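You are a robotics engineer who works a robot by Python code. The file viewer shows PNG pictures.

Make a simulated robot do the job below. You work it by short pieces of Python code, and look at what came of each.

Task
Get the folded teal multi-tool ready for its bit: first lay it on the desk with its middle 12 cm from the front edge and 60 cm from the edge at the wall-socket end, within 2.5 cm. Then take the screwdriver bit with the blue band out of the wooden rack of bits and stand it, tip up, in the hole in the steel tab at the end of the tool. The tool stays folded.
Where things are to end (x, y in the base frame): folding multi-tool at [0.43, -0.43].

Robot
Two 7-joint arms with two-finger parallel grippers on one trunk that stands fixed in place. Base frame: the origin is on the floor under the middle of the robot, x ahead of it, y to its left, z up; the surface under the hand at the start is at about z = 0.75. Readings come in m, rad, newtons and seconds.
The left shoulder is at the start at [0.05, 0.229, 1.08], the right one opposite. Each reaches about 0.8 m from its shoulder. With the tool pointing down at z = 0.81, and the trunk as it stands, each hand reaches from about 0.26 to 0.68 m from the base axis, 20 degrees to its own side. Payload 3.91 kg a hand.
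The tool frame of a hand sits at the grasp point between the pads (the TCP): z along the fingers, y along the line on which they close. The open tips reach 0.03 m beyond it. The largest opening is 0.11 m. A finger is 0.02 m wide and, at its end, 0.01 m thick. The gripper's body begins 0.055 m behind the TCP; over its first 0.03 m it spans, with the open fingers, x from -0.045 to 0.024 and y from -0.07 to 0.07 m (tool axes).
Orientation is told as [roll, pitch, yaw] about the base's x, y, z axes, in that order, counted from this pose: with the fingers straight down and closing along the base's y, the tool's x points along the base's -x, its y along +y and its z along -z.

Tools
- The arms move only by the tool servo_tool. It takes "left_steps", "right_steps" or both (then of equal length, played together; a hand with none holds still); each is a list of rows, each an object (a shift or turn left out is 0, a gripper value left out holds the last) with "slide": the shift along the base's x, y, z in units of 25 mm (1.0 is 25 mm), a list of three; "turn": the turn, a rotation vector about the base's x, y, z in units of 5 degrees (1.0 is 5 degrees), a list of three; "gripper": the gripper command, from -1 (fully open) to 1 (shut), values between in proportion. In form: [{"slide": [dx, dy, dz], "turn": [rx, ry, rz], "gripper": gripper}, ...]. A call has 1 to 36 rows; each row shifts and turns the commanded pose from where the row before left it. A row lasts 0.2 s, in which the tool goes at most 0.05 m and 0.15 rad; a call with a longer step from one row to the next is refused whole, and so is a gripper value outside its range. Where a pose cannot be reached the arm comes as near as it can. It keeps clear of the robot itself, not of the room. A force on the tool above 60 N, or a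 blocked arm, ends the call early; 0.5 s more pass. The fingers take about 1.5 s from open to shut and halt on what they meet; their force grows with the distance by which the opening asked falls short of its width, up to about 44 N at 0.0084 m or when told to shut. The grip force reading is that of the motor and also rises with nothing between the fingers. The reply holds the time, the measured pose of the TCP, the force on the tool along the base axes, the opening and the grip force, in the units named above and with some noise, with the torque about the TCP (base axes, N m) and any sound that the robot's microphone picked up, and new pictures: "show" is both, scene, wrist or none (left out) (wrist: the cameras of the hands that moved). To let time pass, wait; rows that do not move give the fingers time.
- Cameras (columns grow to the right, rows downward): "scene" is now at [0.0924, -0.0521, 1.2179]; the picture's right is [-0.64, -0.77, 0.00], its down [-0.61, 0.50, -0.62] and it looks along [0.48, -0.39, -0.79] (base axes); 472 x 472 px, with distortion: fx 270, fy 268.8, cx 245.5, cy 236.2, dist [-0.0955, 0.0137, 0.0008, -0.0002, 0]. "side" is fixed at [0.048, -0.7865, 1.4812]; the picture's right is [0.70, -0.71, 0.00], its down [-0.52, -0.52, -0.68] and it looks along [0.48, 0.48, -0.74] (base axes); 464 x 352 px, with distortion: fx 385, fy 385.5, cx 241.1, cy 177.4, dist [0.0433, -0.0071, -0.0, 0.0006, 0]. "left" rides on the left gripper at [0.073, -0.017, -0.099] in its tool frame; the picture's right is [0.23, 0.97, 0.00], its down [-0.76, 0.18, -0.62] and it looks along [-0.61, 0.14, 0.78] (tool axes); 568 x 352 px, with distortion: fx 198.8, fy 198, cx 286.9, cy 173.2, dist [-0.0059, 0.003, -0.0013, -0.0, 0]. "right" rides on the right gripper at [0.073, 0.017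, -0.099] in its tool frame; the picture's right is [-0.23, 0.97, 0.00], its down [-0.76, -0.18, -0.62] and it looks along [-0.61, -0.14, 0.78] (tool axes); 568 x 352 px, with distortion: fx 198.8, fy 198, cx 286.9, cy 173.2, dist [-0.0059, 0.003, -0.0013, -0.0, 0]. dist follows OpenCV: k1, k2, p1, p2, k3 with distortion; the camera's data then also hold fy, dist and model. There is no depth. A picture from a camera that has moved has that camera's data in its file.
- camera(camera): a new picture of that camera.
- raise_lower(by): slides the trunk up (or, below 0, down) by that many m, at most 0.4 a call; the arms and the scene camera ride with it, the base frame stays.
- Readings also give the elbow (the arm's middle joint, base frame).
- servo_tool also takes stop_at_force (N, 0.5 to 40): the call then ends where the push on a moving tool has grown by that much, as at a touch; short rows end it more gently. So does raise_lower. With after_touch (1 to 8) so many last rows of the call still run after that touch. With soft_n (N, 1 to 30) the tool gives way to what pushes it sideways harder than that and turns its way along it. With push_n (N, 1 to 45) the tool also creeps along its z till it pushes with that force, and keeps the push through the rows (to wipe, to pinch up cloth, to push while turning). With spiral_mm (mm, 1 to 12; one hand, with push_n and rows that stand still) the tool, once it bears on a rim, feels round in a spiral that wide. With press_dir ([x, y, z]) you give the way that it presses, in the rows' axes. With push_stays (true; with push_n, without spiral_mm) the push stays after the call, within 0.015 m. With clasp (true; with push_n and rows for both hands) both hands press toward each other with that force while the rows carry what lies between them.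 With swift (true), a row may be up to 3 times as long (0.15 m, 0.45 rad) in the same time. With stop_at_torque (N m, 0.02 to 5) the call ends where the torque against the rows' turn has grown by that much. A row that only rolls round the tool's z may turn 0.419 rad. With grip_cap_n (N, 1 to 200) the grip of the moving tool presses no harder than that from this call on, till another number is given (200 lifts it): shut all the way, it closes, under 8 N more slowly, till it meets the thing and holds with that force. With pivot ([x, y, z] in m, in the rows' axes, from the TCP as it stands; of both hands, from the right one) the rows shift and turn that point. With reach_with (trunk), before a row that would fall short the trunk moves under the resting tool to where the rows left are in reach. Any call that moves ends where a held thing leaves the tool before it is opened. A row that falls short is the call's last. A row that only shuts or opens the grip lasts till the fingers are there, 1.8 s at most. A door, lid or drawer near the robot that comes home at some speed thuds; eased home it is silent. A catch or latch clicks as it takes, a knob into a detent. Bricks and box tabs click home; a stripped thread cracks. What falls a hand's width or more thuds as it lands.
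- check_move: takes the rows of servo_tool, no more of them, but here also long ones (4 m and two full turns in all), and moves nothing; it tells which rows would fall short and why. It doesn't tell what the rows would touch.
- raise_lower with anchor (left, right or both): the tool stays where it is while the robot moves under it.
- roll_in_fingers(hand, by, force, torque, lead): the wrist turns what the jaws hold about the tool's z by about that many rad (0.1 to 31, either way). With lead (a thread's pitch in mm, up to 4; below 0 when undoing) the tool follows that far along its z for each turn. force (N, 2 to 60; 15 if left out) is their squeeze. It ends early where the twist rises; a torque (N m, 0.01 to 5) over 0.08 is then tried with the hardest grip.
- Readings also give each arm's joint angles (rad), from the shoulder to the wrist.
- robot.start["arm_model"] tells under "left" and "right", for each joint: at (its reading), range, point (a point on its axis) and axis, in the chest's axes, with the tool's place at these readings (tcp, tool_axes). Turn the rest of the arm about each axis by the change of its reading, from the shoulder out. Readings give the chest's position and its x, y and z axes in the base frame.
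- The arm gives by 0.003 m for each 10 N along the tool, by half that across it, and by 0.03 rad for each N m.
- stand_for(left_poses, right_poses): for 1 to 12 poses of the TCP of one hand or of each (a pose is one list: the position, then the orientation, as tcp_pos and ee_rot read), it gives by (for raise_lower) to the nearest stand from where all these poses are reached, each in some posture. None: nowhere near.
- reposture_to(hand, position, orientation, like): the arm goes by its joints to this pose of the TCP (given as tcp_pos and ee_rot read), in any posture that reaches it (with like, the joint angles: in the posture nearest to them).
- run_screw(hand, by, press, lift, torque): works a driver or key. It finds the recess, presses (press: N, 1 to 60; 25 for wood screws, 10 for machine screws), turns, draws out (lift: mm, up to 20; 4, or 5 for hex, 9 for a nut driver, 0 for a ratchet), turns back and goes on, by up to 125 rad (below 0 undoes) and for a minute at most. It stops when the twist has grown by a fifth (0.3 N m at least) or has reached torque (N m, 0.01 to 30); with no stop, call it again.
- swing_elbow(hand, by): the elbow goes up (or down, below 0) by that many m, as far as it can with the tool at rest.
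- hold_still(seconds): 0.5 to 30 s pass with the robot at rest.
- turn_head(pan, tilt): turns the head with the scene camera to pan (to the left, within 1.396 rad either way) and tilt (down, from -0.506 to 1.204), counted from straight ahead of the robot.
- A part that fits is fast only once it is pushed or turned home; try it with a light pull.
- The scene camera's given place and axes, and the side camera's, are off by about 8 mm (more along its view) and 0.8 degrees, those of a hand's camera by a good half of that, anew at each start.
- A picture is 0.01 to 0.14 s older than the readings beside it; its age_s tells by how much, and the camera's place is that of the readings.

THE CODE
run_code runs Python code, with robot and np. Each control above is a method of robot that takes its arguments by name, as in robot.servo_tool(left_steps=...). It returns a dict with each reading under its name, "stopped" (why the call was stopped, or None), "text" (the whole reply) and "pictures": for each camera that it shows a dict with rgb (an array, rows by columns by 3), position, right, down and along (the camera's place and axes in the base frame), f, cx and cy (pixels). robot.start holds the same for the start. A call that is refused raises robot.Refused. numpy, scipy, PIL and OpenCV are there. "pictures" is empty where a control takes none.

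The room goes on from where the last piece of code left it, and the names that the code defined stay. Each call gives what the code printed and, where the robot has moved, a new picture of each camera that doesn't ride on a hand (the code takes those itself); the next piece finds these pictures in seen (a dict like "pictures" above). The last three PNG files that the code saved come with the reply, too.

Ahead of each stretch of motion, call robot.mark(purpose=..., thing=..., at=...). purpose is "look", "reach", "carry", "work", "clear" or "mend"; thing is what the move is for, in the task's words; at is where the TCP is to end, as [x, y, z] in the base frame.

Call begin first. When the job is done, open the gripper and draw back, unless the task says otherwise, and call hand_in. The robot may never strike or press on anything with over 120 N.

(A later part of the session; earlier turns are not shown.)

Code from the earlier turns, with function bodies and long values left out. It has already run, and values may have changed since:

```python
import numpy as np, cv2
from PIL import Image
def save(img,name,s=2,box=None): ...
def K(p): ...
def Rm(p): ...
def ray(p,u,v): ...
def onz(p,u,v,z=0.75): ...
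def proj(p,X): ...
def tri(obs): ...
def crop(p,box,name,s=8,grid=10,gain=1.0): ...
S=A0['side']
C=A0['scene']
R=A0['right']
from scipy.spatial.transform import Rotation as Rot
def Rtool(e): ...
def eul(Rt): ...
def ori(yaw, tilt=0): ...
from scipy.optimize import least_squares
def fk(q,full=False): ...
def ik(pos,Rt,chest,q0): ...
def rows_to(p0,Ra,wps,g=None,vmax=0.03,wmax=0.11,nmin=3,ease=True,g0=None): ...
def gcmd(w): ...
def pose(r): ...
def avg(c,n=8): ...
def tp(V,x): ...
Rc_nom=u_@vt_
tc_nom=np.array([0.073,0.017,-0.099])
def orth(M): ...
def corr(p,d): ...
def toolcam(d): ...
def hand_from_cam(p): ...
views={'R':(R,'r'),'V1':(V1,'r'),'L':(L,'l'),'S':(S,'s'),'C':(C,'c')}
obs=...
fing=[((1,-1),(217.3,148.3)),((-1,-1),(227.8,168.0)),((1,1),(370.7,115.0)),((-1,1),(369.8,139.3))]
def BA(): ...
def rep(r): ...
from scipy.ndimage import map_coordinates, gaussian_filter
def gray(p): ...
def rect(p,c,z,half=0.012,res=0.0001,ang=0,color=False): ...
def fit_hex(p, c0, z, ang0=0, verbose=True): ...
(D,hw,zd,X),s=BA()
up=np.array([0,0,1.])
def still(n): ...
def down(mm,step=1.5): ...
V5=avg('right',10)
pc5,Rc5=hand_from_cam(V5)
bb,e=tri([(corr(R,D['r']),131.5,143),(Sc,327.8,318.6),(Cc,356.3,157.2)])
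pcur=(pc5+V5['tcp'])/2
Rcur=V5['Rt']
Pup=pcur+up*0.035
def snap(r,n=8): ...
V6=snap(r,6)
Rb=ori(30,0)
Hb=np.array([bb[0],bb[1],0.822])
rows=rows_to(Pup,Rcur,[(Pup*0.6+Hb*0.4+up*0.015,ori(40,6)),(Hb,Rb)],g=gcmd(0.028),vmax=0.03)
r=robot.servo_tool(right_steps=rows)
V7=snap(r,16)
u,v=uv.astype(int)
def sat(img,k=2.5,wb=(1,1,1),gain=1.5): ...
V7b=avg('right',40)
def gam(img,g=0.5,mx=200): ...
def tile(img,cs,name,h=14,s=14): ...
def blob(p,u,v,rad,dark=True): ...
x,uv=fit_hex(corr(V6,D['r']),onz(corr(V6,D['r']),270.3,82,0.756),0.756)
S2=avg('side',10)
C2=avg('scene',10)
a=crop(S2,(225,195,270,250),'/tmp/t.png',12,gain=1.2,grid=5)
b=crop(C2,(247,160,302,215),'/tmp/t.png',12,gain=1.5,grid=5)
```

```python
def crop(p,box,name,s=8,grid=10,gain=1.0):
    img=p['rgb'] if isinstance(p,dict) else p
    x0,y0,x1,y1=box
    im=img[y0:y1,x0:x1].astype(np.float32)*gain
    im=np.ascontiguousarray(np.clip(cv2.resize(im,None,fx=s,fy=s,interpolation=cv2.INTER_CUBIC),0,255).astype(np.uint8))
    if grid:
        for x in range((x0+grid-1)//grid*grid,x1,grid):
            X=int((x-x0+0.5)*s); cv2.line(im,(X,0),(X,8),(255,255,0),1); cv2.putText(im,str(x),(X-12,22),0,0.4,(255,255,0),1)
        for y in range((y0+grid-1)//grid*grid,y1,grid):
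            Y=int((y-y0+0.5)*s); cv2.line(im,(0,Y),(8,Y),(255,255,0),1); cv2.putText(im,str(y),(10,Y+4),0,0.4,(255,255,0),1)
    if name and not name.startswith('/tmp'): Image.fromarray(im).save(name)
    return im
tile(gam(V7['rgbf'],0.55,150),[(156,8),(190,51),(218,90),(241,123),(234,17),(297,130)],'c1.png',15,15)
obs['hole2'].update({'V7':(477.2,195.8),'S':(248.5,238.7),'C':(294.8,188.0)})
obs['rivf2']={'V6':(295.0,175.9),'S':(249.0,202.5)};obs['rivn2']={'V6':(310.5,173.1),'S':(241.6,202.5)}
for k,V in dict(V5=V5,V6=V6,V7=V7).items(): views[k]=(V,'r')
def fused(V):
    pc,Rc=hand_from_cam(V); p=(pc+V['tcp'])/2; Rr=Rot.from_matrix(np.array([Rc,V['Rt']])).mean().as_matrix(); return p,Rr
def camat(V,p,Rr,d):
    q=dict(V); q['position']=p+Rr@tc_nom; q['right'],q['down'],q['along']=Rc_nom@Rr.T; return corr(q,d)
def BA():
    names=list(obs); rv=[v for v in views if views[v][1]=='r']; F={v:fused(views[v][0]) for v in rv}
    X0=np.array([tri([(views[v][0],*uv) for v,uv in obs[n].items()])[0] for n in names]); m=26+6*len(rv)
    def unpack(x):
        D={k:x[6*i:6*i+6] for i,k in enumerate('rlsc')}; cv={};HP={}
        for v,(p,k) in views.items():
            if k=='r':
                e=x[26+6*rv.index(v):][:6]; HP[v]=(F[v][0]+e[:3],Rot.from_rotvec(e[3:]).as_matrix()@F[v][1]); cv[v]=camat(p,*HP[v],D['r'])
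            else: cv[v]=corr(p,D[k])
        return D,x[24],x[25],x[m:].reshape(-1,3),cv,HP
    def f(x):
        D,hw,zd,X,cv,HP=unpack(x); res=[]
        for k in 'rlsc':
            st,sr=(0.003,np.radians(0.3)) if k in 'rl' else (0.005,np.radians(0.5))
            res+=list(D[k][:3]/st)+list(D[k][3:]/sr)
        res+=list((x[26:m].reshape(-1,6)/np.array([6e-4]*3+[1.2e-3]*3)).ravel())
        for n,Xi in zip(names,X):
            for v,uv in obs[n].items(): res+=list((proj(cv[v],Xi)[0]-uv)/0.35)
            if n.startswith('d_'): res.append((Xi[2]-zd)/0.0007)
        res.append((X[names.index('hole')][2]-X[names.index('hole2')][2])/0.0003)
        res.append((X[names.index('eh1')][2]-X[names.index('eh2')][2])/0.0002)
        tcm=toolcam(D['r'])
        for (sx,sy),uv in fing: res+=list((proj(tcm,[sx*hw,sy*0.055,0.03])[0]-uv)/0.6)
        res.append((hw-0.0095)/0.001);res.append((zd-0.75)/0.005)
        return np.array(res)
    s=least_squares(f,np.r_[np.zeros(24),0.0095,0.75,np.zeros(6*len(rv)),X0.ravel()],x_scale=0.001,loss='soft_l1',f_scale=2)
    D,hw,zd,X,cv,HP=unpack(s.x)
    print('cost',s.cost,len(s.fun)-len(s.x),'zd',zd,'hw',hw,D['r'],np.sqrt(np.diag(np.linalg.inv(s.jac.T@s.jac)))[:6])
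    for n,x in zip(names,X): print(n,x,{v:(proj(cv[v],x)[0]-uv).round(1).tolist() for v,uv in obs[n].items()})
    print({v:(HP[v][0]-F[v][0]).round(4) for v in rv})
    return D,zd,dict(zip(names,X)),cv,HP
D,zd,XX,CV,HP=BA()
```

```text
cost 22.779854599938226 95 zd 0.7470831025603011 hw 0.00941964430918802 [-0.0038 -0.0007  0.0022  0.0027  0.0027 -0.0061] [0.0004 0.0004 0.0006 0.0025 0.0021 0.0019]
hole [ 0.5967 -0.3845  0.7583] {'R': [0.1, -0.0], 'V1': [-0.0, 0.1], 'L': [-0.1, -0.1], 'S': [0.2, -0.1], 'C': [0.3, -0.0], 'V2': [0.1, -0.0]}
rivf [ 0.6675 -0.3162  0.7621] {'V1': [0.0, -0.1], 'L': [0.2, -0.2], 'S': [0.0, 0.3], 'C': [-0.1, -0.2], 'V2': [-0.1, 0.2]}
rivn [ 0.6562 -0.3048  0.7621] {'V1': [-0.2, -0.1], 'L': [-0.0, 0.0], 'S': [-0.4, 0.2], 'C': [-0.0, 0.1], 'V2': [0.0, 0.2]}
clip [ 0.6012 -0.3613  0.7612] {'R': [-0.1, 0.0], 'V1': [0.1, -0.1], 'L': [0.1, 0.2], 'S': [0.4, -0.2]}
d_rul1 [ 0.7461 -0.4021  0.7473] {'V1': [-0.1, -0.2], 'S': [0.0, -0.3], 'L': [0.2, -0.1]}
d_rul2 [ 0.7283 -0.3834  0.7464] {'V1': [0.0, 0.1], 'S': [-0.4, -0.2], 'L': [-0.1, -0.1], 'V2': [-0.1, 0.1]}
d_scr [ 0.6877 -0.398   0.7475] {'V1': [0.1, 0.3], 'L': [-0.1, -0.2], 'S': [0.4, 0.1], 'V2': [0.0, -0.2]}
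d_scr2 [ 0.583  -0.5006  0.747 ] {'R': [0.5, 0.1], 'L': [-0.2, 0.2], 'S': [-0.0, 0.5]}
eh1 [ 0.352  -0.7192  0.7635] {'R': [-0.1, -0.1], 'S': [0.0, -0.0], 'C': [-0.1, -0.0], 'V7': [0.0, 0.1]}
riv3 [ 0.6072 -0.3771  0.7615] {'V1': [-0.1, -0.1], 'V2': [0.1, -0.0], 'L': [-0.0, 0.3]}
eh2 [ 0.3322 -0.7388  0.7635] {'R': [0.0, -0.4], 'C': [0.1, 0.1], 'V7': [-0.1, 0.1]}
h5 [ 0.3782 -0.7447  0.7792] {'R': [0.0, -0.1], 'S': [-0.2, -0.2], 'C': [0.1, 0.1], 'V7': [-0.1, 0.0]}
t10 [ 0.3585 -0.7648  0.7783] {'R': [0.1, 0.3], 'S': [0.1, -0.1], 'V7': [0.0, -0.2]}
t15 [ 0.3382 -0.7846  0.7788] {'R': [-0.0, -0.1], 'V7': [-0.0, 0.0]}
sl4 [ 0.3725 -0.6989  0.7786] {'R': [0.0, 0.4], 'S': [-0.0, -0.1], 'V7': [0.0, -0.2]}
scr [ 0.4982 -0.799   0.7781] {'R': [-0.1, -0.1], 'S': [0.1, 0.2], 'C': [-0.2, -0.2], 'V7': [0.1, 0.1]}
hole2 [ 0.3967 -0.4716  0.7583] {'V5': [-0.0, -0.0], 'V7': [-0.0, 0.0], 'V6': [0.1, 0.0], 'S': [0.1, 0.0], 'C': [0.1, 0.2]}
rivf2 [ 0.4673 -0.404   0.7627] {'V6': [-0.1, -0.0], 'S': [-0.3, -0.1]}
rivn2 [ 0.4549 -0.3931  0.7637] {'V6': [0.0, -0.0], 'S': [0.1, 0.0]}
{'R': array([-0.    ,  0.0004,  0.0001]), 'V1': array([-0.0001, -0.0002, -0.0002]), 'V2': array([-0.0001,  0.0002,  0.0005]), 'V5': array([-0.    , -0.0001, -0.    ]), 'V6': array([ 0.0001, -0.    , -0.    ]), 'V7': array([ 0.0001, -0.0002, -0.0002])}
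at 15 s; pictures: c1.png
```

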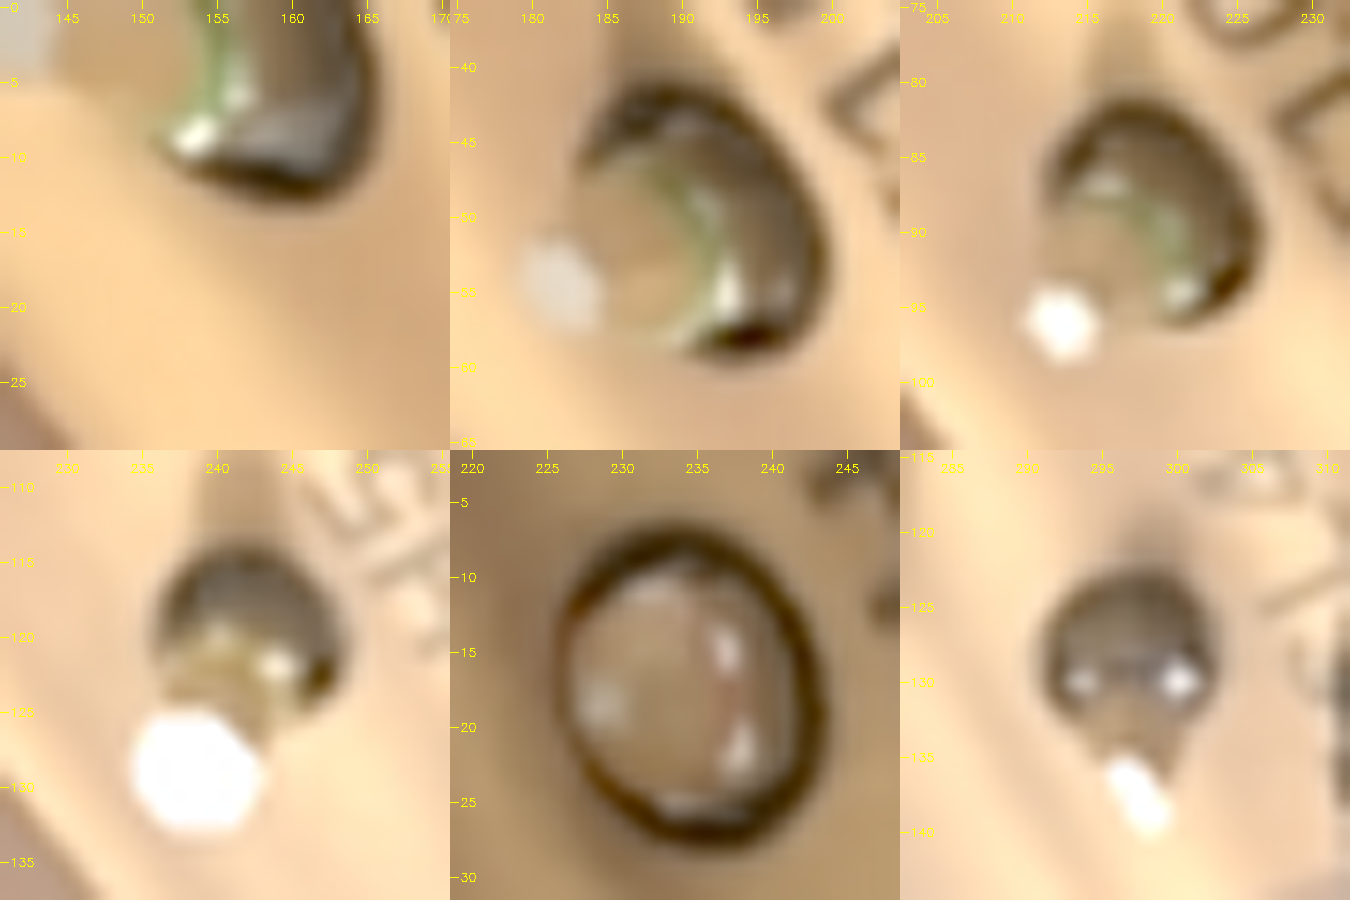

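```python
c7=CV['V7']; ra=np.degrees(np.arctan2(*(XX['eh1']-XX['eh2'])[1::-1])); print('rack axis',ra, np.degrees(np.arctan2(*(XX['h5']-XX['t15'])[1::-1])),np.linalg.norm(XX['eh1']-XX['eh2']))
step=XX['eh1']-XX['eh2']; ph=XX['eh2']-step; print('sl4 hole',XX['eh1']+step, onz(c7,296.8,128.3,0.7635))
ims=[]
for c,z,mx in [(XX['h5'],XX['h5'][2],255),(XX['sl4'],XX['sl4'][2],255),(ph,0.769,130),(XX['sl4'],0.769,130),(XX['t15'],0.769,130),(XX['t10'],0.769,130)]:
    im=rect(c7,c,z,half=0.007,res=0.0000333,ang=ra)[:420,:420]; im=np.ascontiguousarray(gam(im,0.8 if mx<200 else 2,mx))
    cv2.drawMarker(im,(210,210),(0,255,255),0,12); ims.append(im)
Image.fromarray(np.vstack([np.hstack(ims[:3]),np.hstack(ims[3:])])).save('c1.png')
```

```text
rack axis 44.677340488547586 44.936728749443525 0.02783169632385644
sl4 hole [ 0.3718 -0.6997  0.7634] [ 0.3721 -0.6989  0.7635]
at 15 s; pictures: c1.png
```

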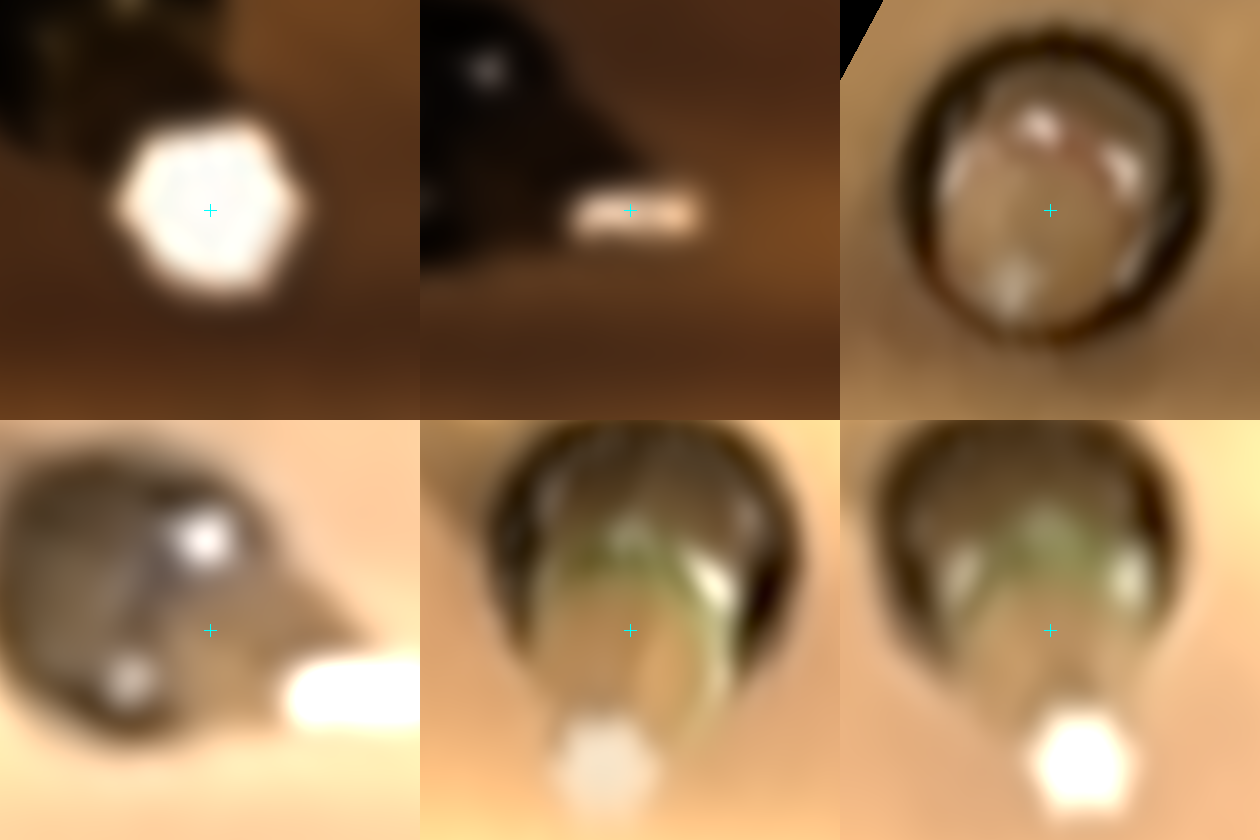

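```python
bit=np.array([0.3723,-0.6990,0.7635])
Rb=ori(14.9,0)
Gb=bit-0.004*Rb[:,0]+up*(0.03+0.0015)
p7,R7=HP['V7']; print(p7,eul(R7),Gb)
rows=rows_to(p7,R7,[(Gb+up*0.012,ori(17,0)),(Gb,Rb)],g=gcmd(0.018),vmax=0.008,wmax=0.1)
print(len(rows))
robot.mark(purpose='reach',thing='screwdriver bit with the blue band',at=Gb.tolist())
r=robot.servo_tool(right_steps=rows); rep(r)
V8=snap(r,24)
def overlay(V,cam,box,name,pts,s=16,gain=1.5,g=None):
    img=V['rgbf'] if g is None else gam(V['rgbf'],*g)
    im=crop(img,box,None,s,grid=5,gain=gain if g is None else 1)
    for Pn,col,closed in pts:
        uv=(proj(cam,Pn)-np.array(box[:2])+0.5)*s
        if len(uv)==1: cv2.drawMarker(im,tuple(uv[0].astype(int).tolist()),col,0,10)
        else: cv2.polylines(im,[np.round(uv).astype(np.int32)],closed,col,1,cv2.LINE_AA)
    if name: Image.fromarray(im).save(name)
    return im
def hexpts(c,ang,af=0.00635): 
    a=np.radians(ang+30+60*np.arange(6)); return np.array(c)+af/2/np.cos(np.pi/6)*np.c_[np.cos(a),np.sin(a),0*a]
p8,R8=fused(V8); c8=camat(V8,p8,R8,D['r'])
w=V8['w']/2
pads=[(np.array([p8+R8@np.array(x) for x in ([0.0094,sy*w,0.015],[0.0094,sy*w,0.03],[-0.0094,sy*w,0.03],[-0.0094,sy*w,0.015])]),(0,255,0),False) for sy in (-1,1)]
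overlay(V8,c8,(260,105,330,175),'c1.png',pads+[([XX['sl4']],(255,0,0),False),(hexpts([*bit[:2],0.769],44.8),(0,255,255),True)],s=14,g=(0.7,200))
save(V8['rgb'],'c2.png',2.5)
```

```text
[ 0.3714 -0.7037  0.8225] [-0.0019 -0.0058  0.5212] [ 0.3762 -0.698   0.795 ]
6
{'time': 16.6, 'stopped': None, 'right_tcp_pos': [0.3778, -0.6971, 0.7985], 'right_ee_rot': [-0.006, 0.003, 0.266], 'right_force': [-0.2, -0.5, 6.7], 'right_moment': [0.1, 0.03, 0.05], 'right_gripper_width': 0.0176, 'right_grasp_force': 0.0, 'right_joint angles': [0.719, 1.239, -0.564, 0.796, 1.262, -1.522, -0.834], 'right_elbow': [0.1378, -0.5192, 1.0038], 'chest position': [-0.0005, -0.0003, 1.0784]}
["right joints allow a turn about the tool's z of: [3.84, -2.094]"]
cam-derived [ 0.3781 -0.6961  0.7969] [-0.0077  0.0016  0.2661] fk [ 0.3776 -0.6971  0.7963]
at 17 s; pictures: scene, side, c1.png, c2.png
```

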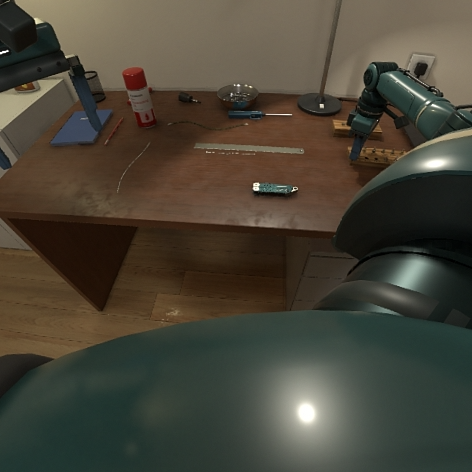

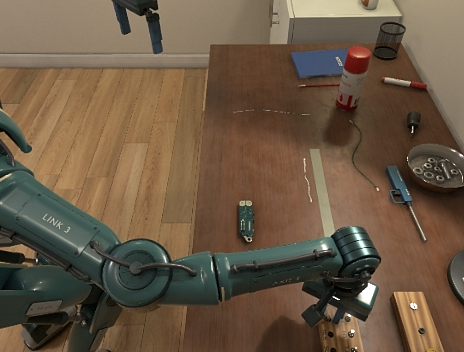

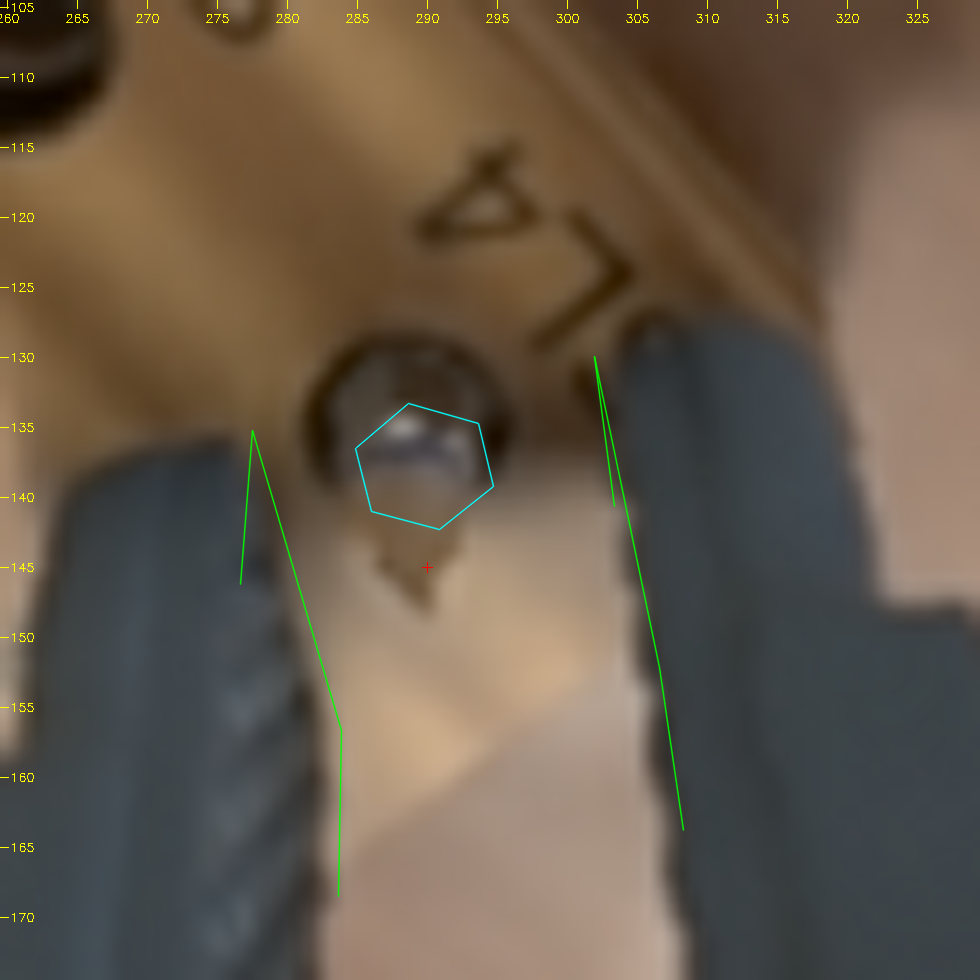

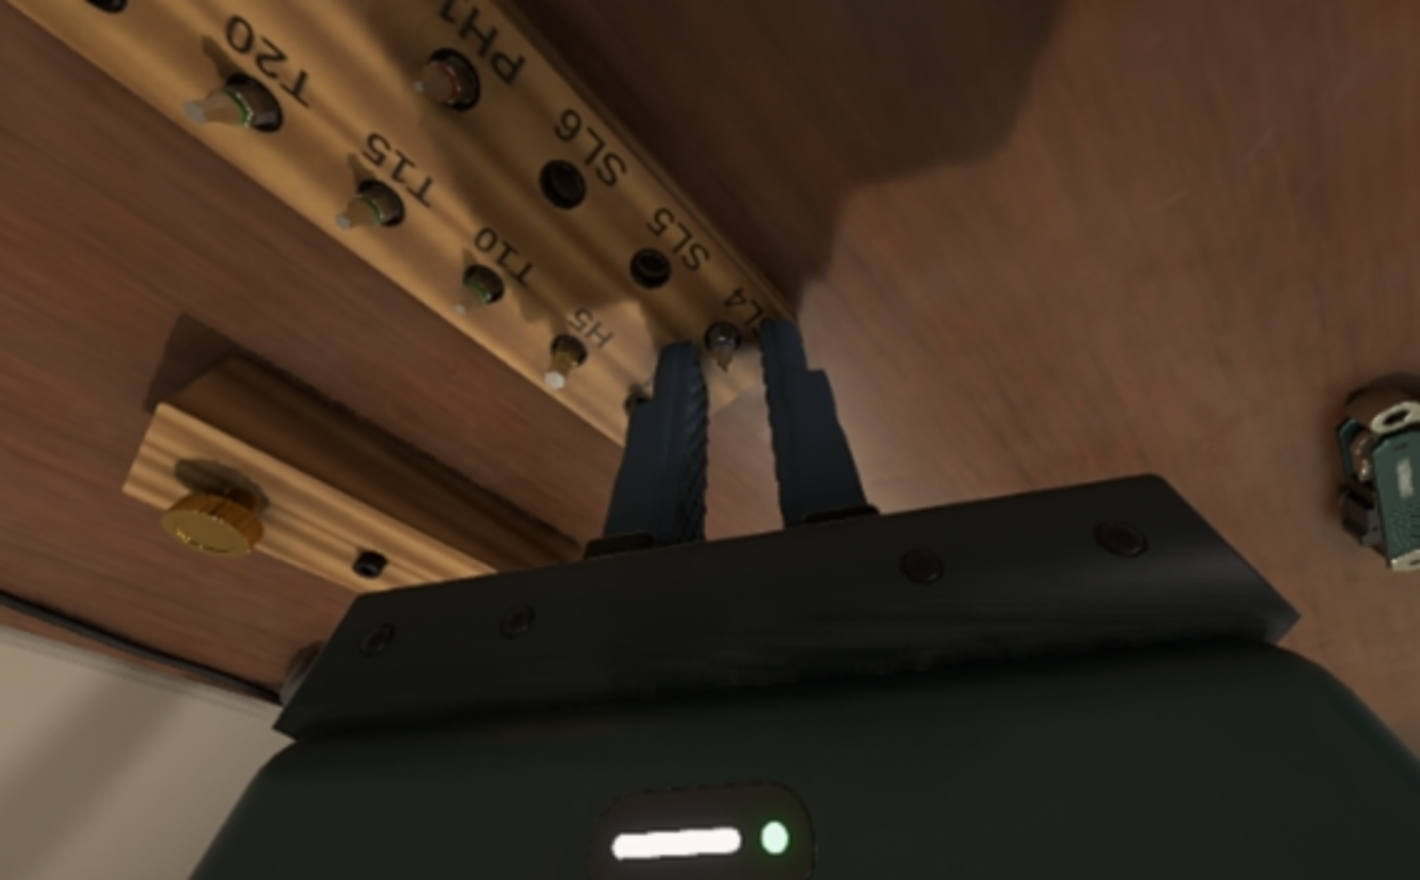

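```python
for n in ['eh1','eh2','h5','t10','t15','sl4','hole2']: print(n,proj(c8,XX[n])[0])
tile(gam(V8['rgbf'],0.6,150),[(94,40),(148,82),(192,116),(226,144),(179,32),(289,138)],'c1.png',22,11)
crop(V8,(525,135,568,235),'c2.png',10,gain=1.6,grid=5)
```

```text
eh1 [260.5357 105.7844]
eh2 [226.2638  72.1493]
h5 [222.7315 150.7116]
t10 [185.4405 122.1181]
t15 [138.7872  87.16  ]
sl4 [290.0003 145.0107]
hole2 [557.5011 165.2032]
at 17 s; pictures: c1.png, c2.png
```

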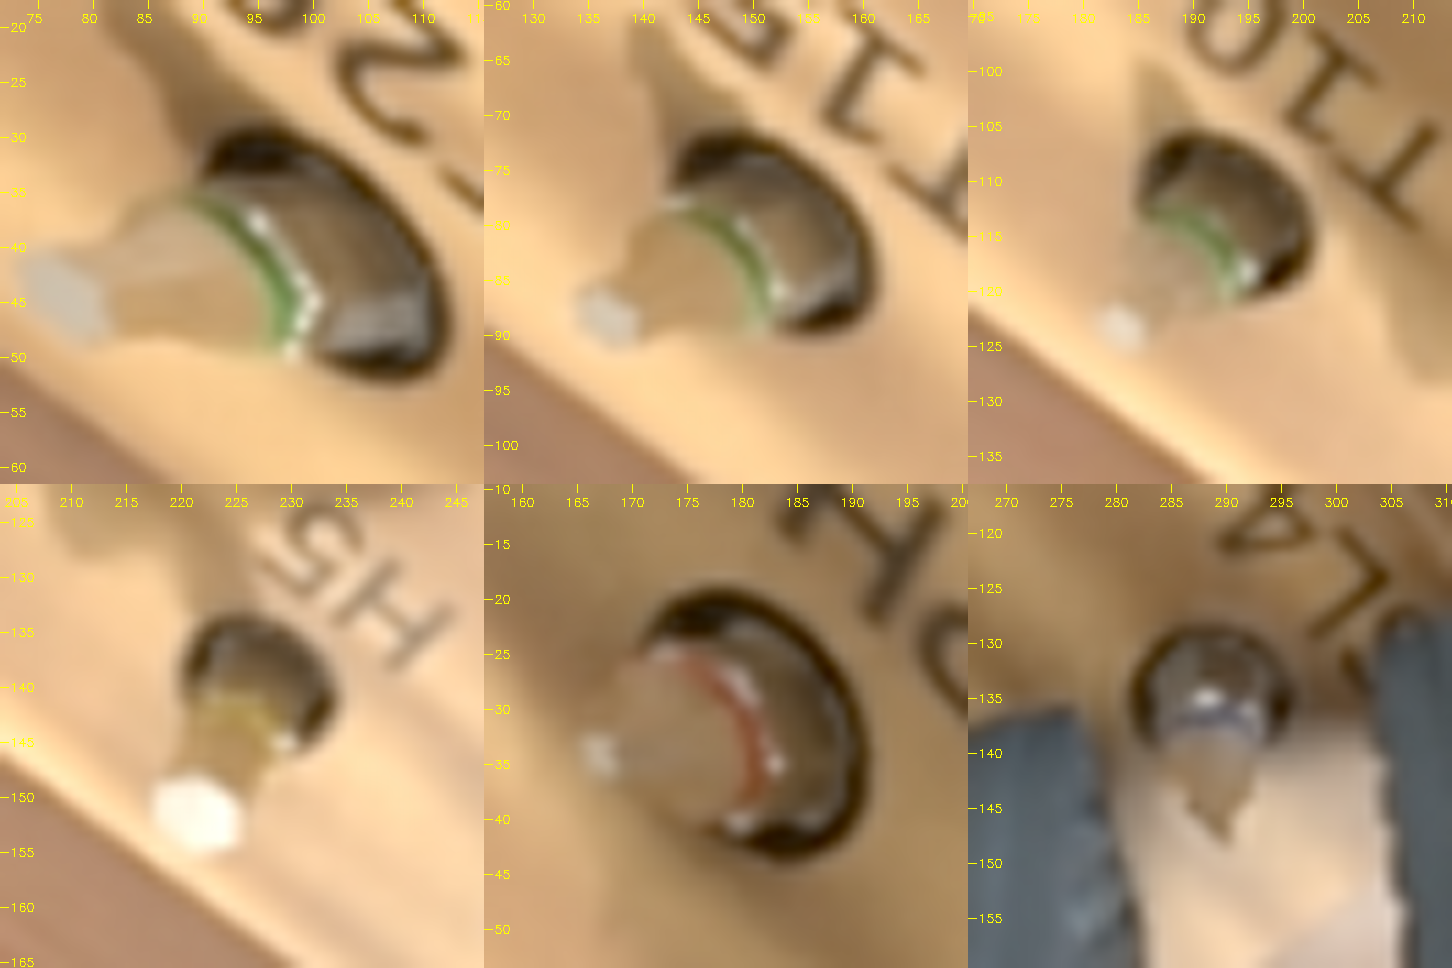

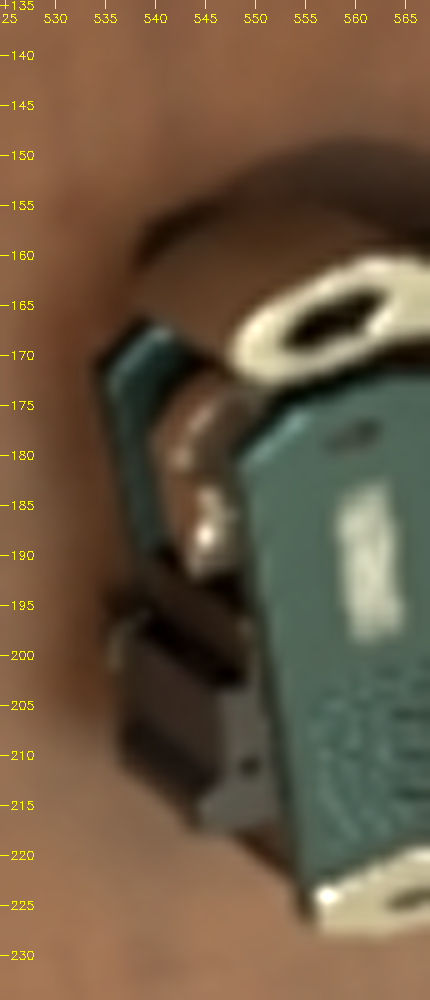

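```python
views['V8']=(V8,'r')
obs['eh1']['V8']=blob(V8,260,107,10.5);obs['eh2']['V8']=blob(V8,225.3,73.3,12.5)
obs['h5']['V8']=(221.4,151.6);obs['t10']['V8']=(183.6,123.2);obs['t15']['V8']=(136.8,88.0);obs['sl4']['V8']=(288.4,146.3);obs['hole2']['V8']=(558.0,166.4)
obs['sl4h']={'V7':(296.8,128.3),'V8':(288.6,135.0),'S':(327.8,318.6)}
D,zd,XX,CV,HP=BA()
p8,R8=HP['V8'];print(p8,eul(R8))
for n in ['sl4','sl4h','eh1']: print(n,R8.T@(XX[n]-p8))
```

```text
cost 25.790263119818214 112 zd 0.7473883921677291 hw 0.009428220471838394 [-0.0037 -0.0008  0.0021  0.0034  0.0035 -0.0048] [0.0004 0.0004 0.0005 0.0025 0.002  0.0017]
hole [ 0.5966 -0.3847  0.7585] {'R': [0.2, 0.0], 'V1': [-0.0, 0.1], 'L': [-0.1, -0.1], 'S': [0.2, -0.0], 'C': [0.3, -0.0], 'V2': [0.0, -0.0]}
rivf [ 0.6674 -0.3164  0.7623] {'V1': [0.0, -0.1], 'L': [0.2, -0.3], 'S': [0.0, 0.3], 'C': [-0.1, -0.2], 'V2': [-0.1, 0.2]}
rivn [ 0.6561 -0.3049  0.7623] {'V1': [-0.2, -0.1], 'L': [-0.0, 0.0], 'S': [-0.4, 0.2], 'C': [-0.0, 0.1], 'V2': [0.0, 0.2]}
clip [ 0.6011 -0.3615  0.7614] {'R': [-0.1, 0.0], 'V1': [0.1, -0.1], 'L': [0.1, 0.2], 'S': [0.4, -0.2]}
d_rul1 [ 0.746  -0.4022  0.7476] {'V1': [-0.1, -0.2], 'S': [0.0, -0.3], 'L': [0.2, -0.1]}
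d_rul2 [ 0.7282 -0.3835  0.7467] {'V1': [0.0, 0.1], 'S': [-0.4, -0.2], 'L': [-0.1, -0.1], 'V2': [-0.1, 0.1]}
d_scr [ 0.6876 -0.398   0.7478] {'V1': [0.1, 0.3], 'L': [-0.1, -0.2], 'S': [0.4, 0.1], 'V2': [0.0, -0.2]}
d_scr2 [ 0.5829 -0.5007  0.7473] {'R': [0.6, 0.1], 'L': [-0.2, 0.2], 'S': [-0.0, 0.5]}
eh1 [ 0.3521 -0.7194  0.764 ] {'R': [-0.1, -0.1], 'S': [0.0, -0.1], 'C': [-0.1, -0.0], 'V7': [0.2, 0.2], 'V8': [-0.2, -0.1]}
riv3 [ 0.6071 -0.3772  0.7617] {'V1': [-0.1, -0.1], 'V2': [0.1, -0.0], 'L': [-0.0, 0.3]}
eh2 [ 0.3324 -0.7392  0.7641] {'R': [0.0, -0.3], 'C': [0.1, 0.0], 'V7': [-0.2, 0.2], 'V8': [0.1, -0.1]}
h5 [ 0.3782 -0.745   0.7797] {'R': [0.0, -0.1], 'S': [-0.2, -0.1], 'C': [0.1, 0.1], 'V7': [-0.1, -0.1], 'V8': [-0.0, 0.1]}
t10 [ 0.3585 -0.765   0.779 ] {'R': [-0.0, 0.3], 'S': [0.1, -0.1], 'V7': [-0.0, -0.2], 'V8': [0.1, -0.0]}
t15 [ 0.3382 -0.7848  0.7794] {'R': [0.0, -0.1], 'V7': [0.0, -0.1], 'V8': [-0.0, 0.1]}
sl4 [ 0.3725 -0.6994  0.7792] {'R': [-0.1, 0.5], 'S': [0.1, 0.0], 'V7': [-0.1, -0.1], 'V8': [0.2, -0.1]}
scr [ 0.4982 -0.7991  0.7789] {'R': [-0.1, -0.2], 'S': [0.1, 0.2], 'C': [-0.2, -0.2], 'V7': [0.2, 0.1]}
hole2 [ 0.3967 -0.4717  0.7586] {'V5': [-0.0, -0.0], 'V7': [0.1, 0.1], 'V6': [0.0, 0.0], 'S': [0.1, 0.0], 'C': [0.0, 0.2], 'V8': [-0.1, -0.1]}
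rivf2 [ 0.4674 -0.4041  0.7628] {'V6': [-0.1, -0.0], 'S': [-0.3, -0.1]}
rivn2 [ 0.455  -0.3931  0.7637] {'V6': [0.0, -0.0], 'S': [0.1, 0.0]}
sl4h [ 0.3718 -0.6995  0.7647] {'V7': [-0.1, -0.0], 'V8': [-0.0, 0.0], 'S': [-0.2, -0.1]}
{'R': array([-0.0001,  0.0004,  0.0002]), 'V1': array([-0.0001, -0.0002, -0.0002]), 'V2': array([-0.    ,  0.0001,  0.0005]), 'V5': array([ 0.0001, -0.0002, -0.    ]), 'V6': array([ 0.0002, -0.    , -0.    ]), 'V7': array([ 0.0002, -0.0004,  0.0001]), 'V8': array([-0.0002,  0.0004, -0.0005])}
[ 0.3777 -0.6962  0.7972] [-0.0072  0.0025  0.2661]
sl4 [ 0.0058 -0.0016  0.018 ]
sl4h [ 0.0065 -0.0014  0.0325]
eh1 [ 0.0307 -0.0155  0.0333]
at 17 s; pictures: none, as the robot has not moved
```

```python
robot.mark(purpose='mend',thing='screwdriver bit with the blue band',at=(Gb+up*0.003).tolist())
r=robot.servo_tool(right_steps=[{'slide':[0,0,1.5/25]},{'slide':[0,0,1.4/25]}]); rep(r)
V9=snap(r,16)
def track(Va,Vb,uv,h=9):
    a=gray(Va).astype(np.float32);b=gray(Vb).astype(np.float32)
    a=cv2.GaussianBlur(a,(0,0),0.7);b=cv2.GaussianBlur(b,(0,0),0.7)
    yy,xx=np.mgrid[-h:h+1,-h:h+1]
    T=map_coordinates(a,[uv[1]+yy,uv[0]+xx],order=3);T=(T-T.mean())/T.std()
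    def f(d):
        I=map_coordinates(b,[uv[1]+d[1]+yy,uv[0]+d[0]+xx],order=1);return ((I-I.mean())/I.std()-T).ravel()
    best=min(((np.sum(f((i,j))**2),i,j) for i in range(-6,7) for j in range(-6,7)))
    s=least_squares(f,np.array(best[1:],float)+0.01,diff_step=None)
    return np.array(uv)+s.x
def pnp(V,pts,D):
    p,Rr=fused(V)
    def f(e):
        cam=camat(V,p+e[:3],Rot.from_rotvec(e[3:]).as_matrix()@Rr,D['r'])
        return np.r_[np.concatenate([(proj(cam,X)[0]-uv)/0.25 for X,uv in pts]),e[:3]/6e-4,e[3:]/1.2e-3]
    s=least_squares(f,np.zeros(6),x_scale=1e-3,loss='soft_l1'); e=s.x
    p=p+e[:3];Rr=Rot.from_rotvec(e[3:]).as_matrix()@Rr
    return p,Rr,camat(V,p,Rr,D['r'])
pts=[(XX[n],track(V8,V9,proj(CV['V8'],XX[n])[0],h)) for n,h in [('eh1',11),('eh2',13),('h5',6),('t10',5),('t15',6),('hole2',7),('sl4h',7)]]
p9,R9,c9=pnp(V9,pts,D);print(p9,eul(R9),[ (proj(c9,X)[0]-uv).round(1) for X,uv in pts])
for n in ['sl4','sl4h','eh1']: print(n,R9.T@(XX[n]-p9))
crop(gam(V9['rgbf'],0.7,200),(260,105,330,175),'c1.png',14,grid=5)
```

```text
{'time': 17.2, 'stopped': None, 'right_tcp_pos': [0.3783, -0.6975, 0.7985], 'right_ee_rot': [-0.003, 0.003, 0.266], 'right_force': [-0.1, 0.1, 0.6], 'right_moment': [0.04, 0.02, 0.04], 'right_gripper_width': 0.0177, 'right_grasp_force': 0.6, 'right_joint angles': [0.726, 1.237, -0.565, 0.792, 1.258, -1.529, -0.836], 'right_elbow': [0.1386, -0.5157, 1.0064], 'chest position': [0.0006, 0.0004, 1.0775]}
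["right joints allow a turn about the tool's z of: [3.84, -2.094]"]
cam-derived [ 0.3776 -0.6973  0.7975] [-0.0034  0.0026  0.2648] fk [ 0.3787 -0.6963  0.7964]
[ 0.3779 -0.6963  0.797 ] [-0.0034  0.0031  0.2645] [array([ 0. , -0.1]), array([-0.1, -0.1]), array([ 0., -0.]), array([0.2, 0.1]), array([-0.1,  0.1]), array([-0.1,  0.2]), array([ 0.2, -0.5])]
sl4 [ 0.0059 -0.0015  0.0178]
sl4h [ 0.0066 -0.0013  0.0323]
eh1 [ 0.0309 -0.0155  0.0331]
at 17 s; pictures: scene, side, c1.png
```

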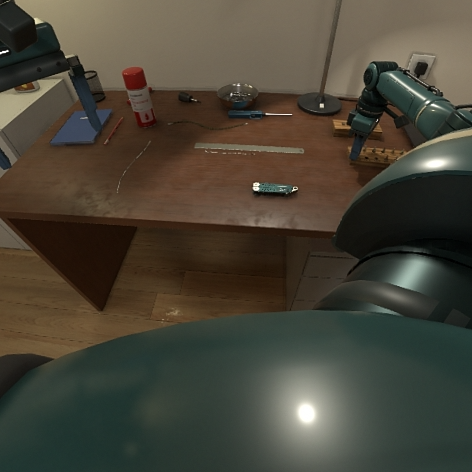

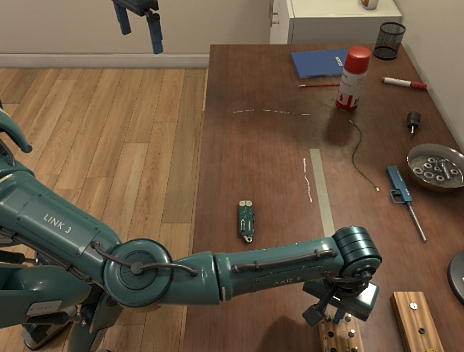

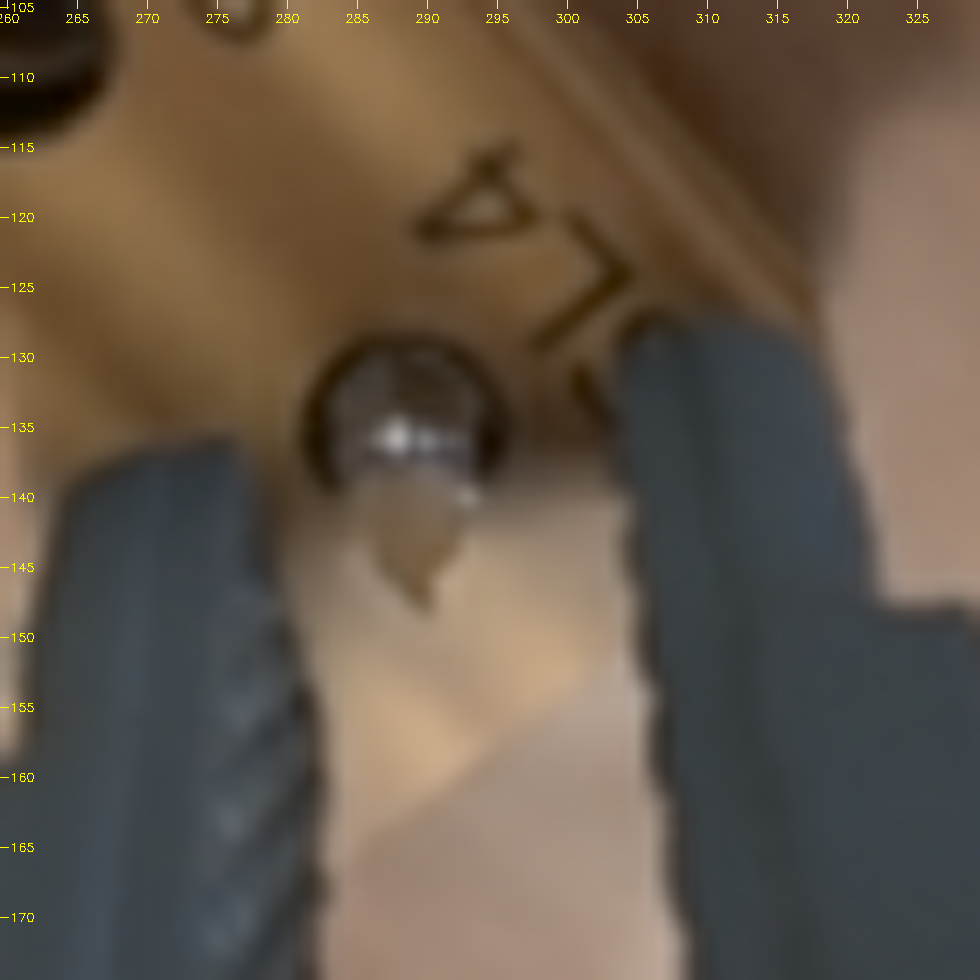

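```python
dv=R9@np.array([0.0017,-0.0013,-0.0009])
robot.mark(purpose='reach',thing='screwdriver bit with the blue band',at=(p9+dv).tolist())
r=robot.servo_tool(right_steps=[{'slide':(dv/0.025).tolist()},{'gripper':1.0}],grip_cap_n=20); rep(r)
V10=snap(r,24)
pts=[(XX[n],track(V8,V10,proj(CV['V8'],XX[n])[0],h)) for n,h in [('eh1',11),('eh2',13),('h5',6),('t10',5),('t15',6),('hole2',7)]]
p10,R10,c10=pnp(V10,pts,D);print(p10,eul(R10),[ (proj(c10,X)[0]-uv).round(1) for X,uv in pts])
for n in ['sl4','sl4h','eh1']: print(n,R10.T@(XX[n]-p10))
crop(gam(V10['rgbf'],0.6,160),(265,112,320,167),'c1.png',18,grid=5)
```

```text
{'time': 18.8, 'stopped': None, 'right_tcp_pos': [0.3768, -0.698, 0.7999], 'right_ee_rot': [-0.003, 0.003, 0.266], 'right_force': [1.2, 0.1, -0.1], 'right_moment': [-0.01, 0.03, 0.0], 'right_gripper_width': 0.0053, 'right_grasp_force': 23.0, 'right_joint angles': [0.728, 1.241, -0.564, 0.787, 1.258, -1.531, -0.841], 'right_elbow': [0.1373, -0.52, 1.0081], 'chest position': [0.0006, 0.0004, 1.0775]}
["right joints allow a turn about the tool's z of: [3.84, -2.094]"]
cam-derived [ 0.3759 -0.6985  0.7981] [-0.0016  0.0028  0.263 ] fk [ 0.3767 -0.6988  0.7983]
[ 0.3766 -0.6981  0.798 ] [-0.0031  0.0032  0.2637] [array([0.1, 0.4]), array([-0.2, -0.1]), array([ 0.2, -0. ]), array([ 0.2, -0. ]), array([-0.1, -0. ]), array([-0.1,  0. ])]
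sl4 [ 0.0042 -0.0001  0.0189]
sl4h [0.0048 0.0001 0.0333]
eh1 [ 0.0291 -0.0141  0.0341]
at 19 s; pictures: scene, side, c1.png
```

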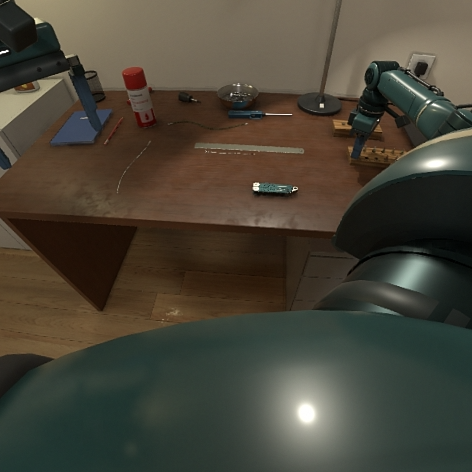

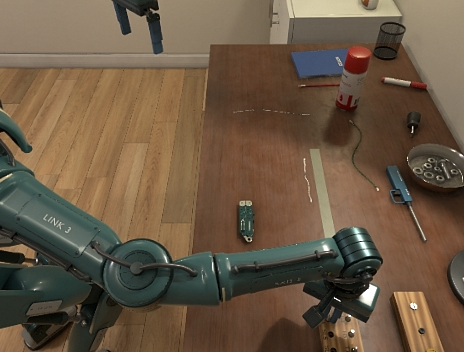

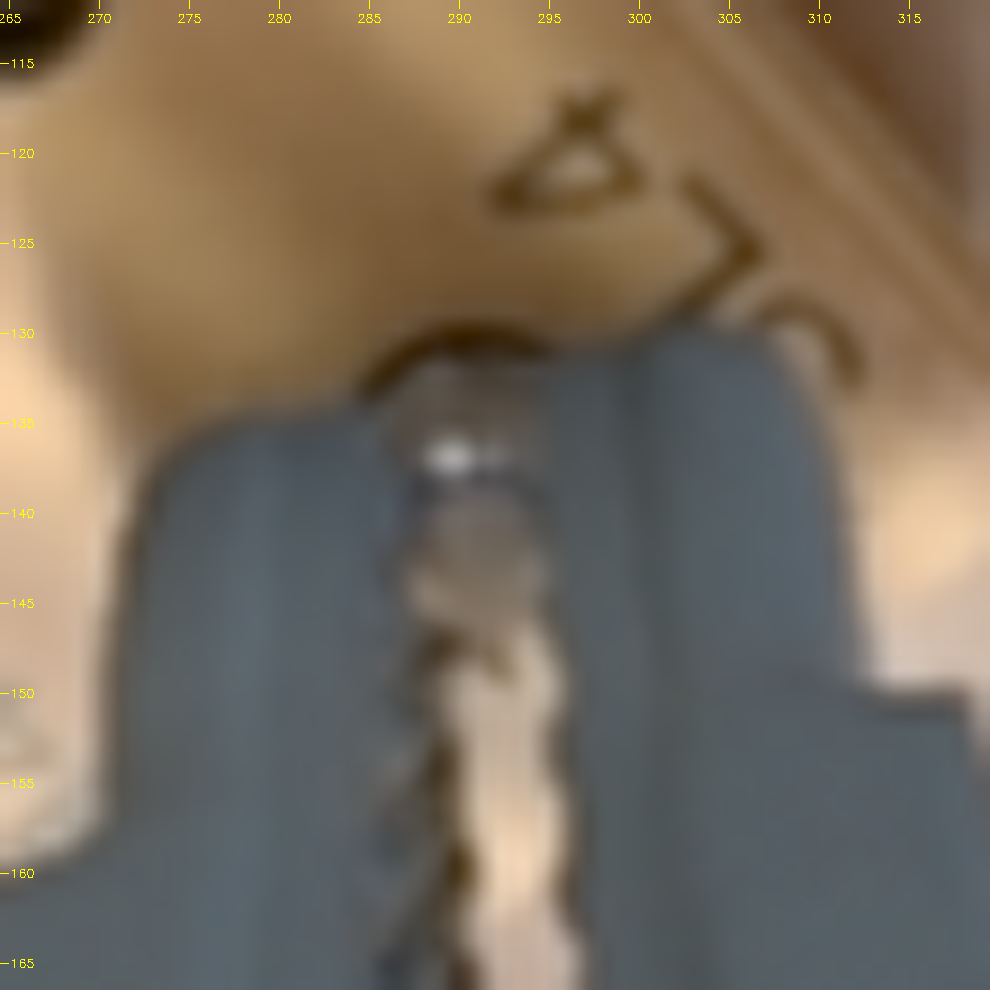

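```python
hole=XX['hole2'].copy()
Ri=ori(15.6,0)
Hh=hole-0.0045*Ri[:,0]; Hh[2]=0.811
robot.mark(purpose='carry',thing='screwdriver bit with the blue band',at=[Hh[0],Hh[1],0.797])
r=robot.servo_tool(right_steps=[{'slide':[0,0,z/25]} for z in (3,5,7,6,3)]); rep(r)
V11=snap(r,24)
crop(gam(V11['rgbf'],0.6,180),(262,105,322,165),'c1.png',16,grid=5)
save(V11['rgb'],'c2.png',2)
```

```text
{'time': 20.1, 'stopped': None, 'right_tcp_pos': [0.377, -0.6989, 0.8231], 'right_ee_rot': [-0.003, 0.003, 0.266], 'right_force': [0.2, -1.1, 0.5], 'right_moment': [-0.01, 0.02, 0.01], 'right_gripper_width': 0.0053, 'right_grasp_force': 23.4, 'right_joint angles': [0.766, 1.262, -0.557, 0.812, 1.246, -1.583, -0.833], 'right_elbow': [0.1353, -0.5218, 1.0144], 'chest position': [0.0006, 0.0004, 1.0775]}
["right joints allow a turn about the tool's z of: [3.84, -2.094]"]
cam-derived [ 0.377  -0.6994  0.8216] [-0.0024  0.0018  0.2622] fk [ 0.3772 -0.6993  0.8217]
at 20 s; pictures: scene, side, c1.png, c2.png
```

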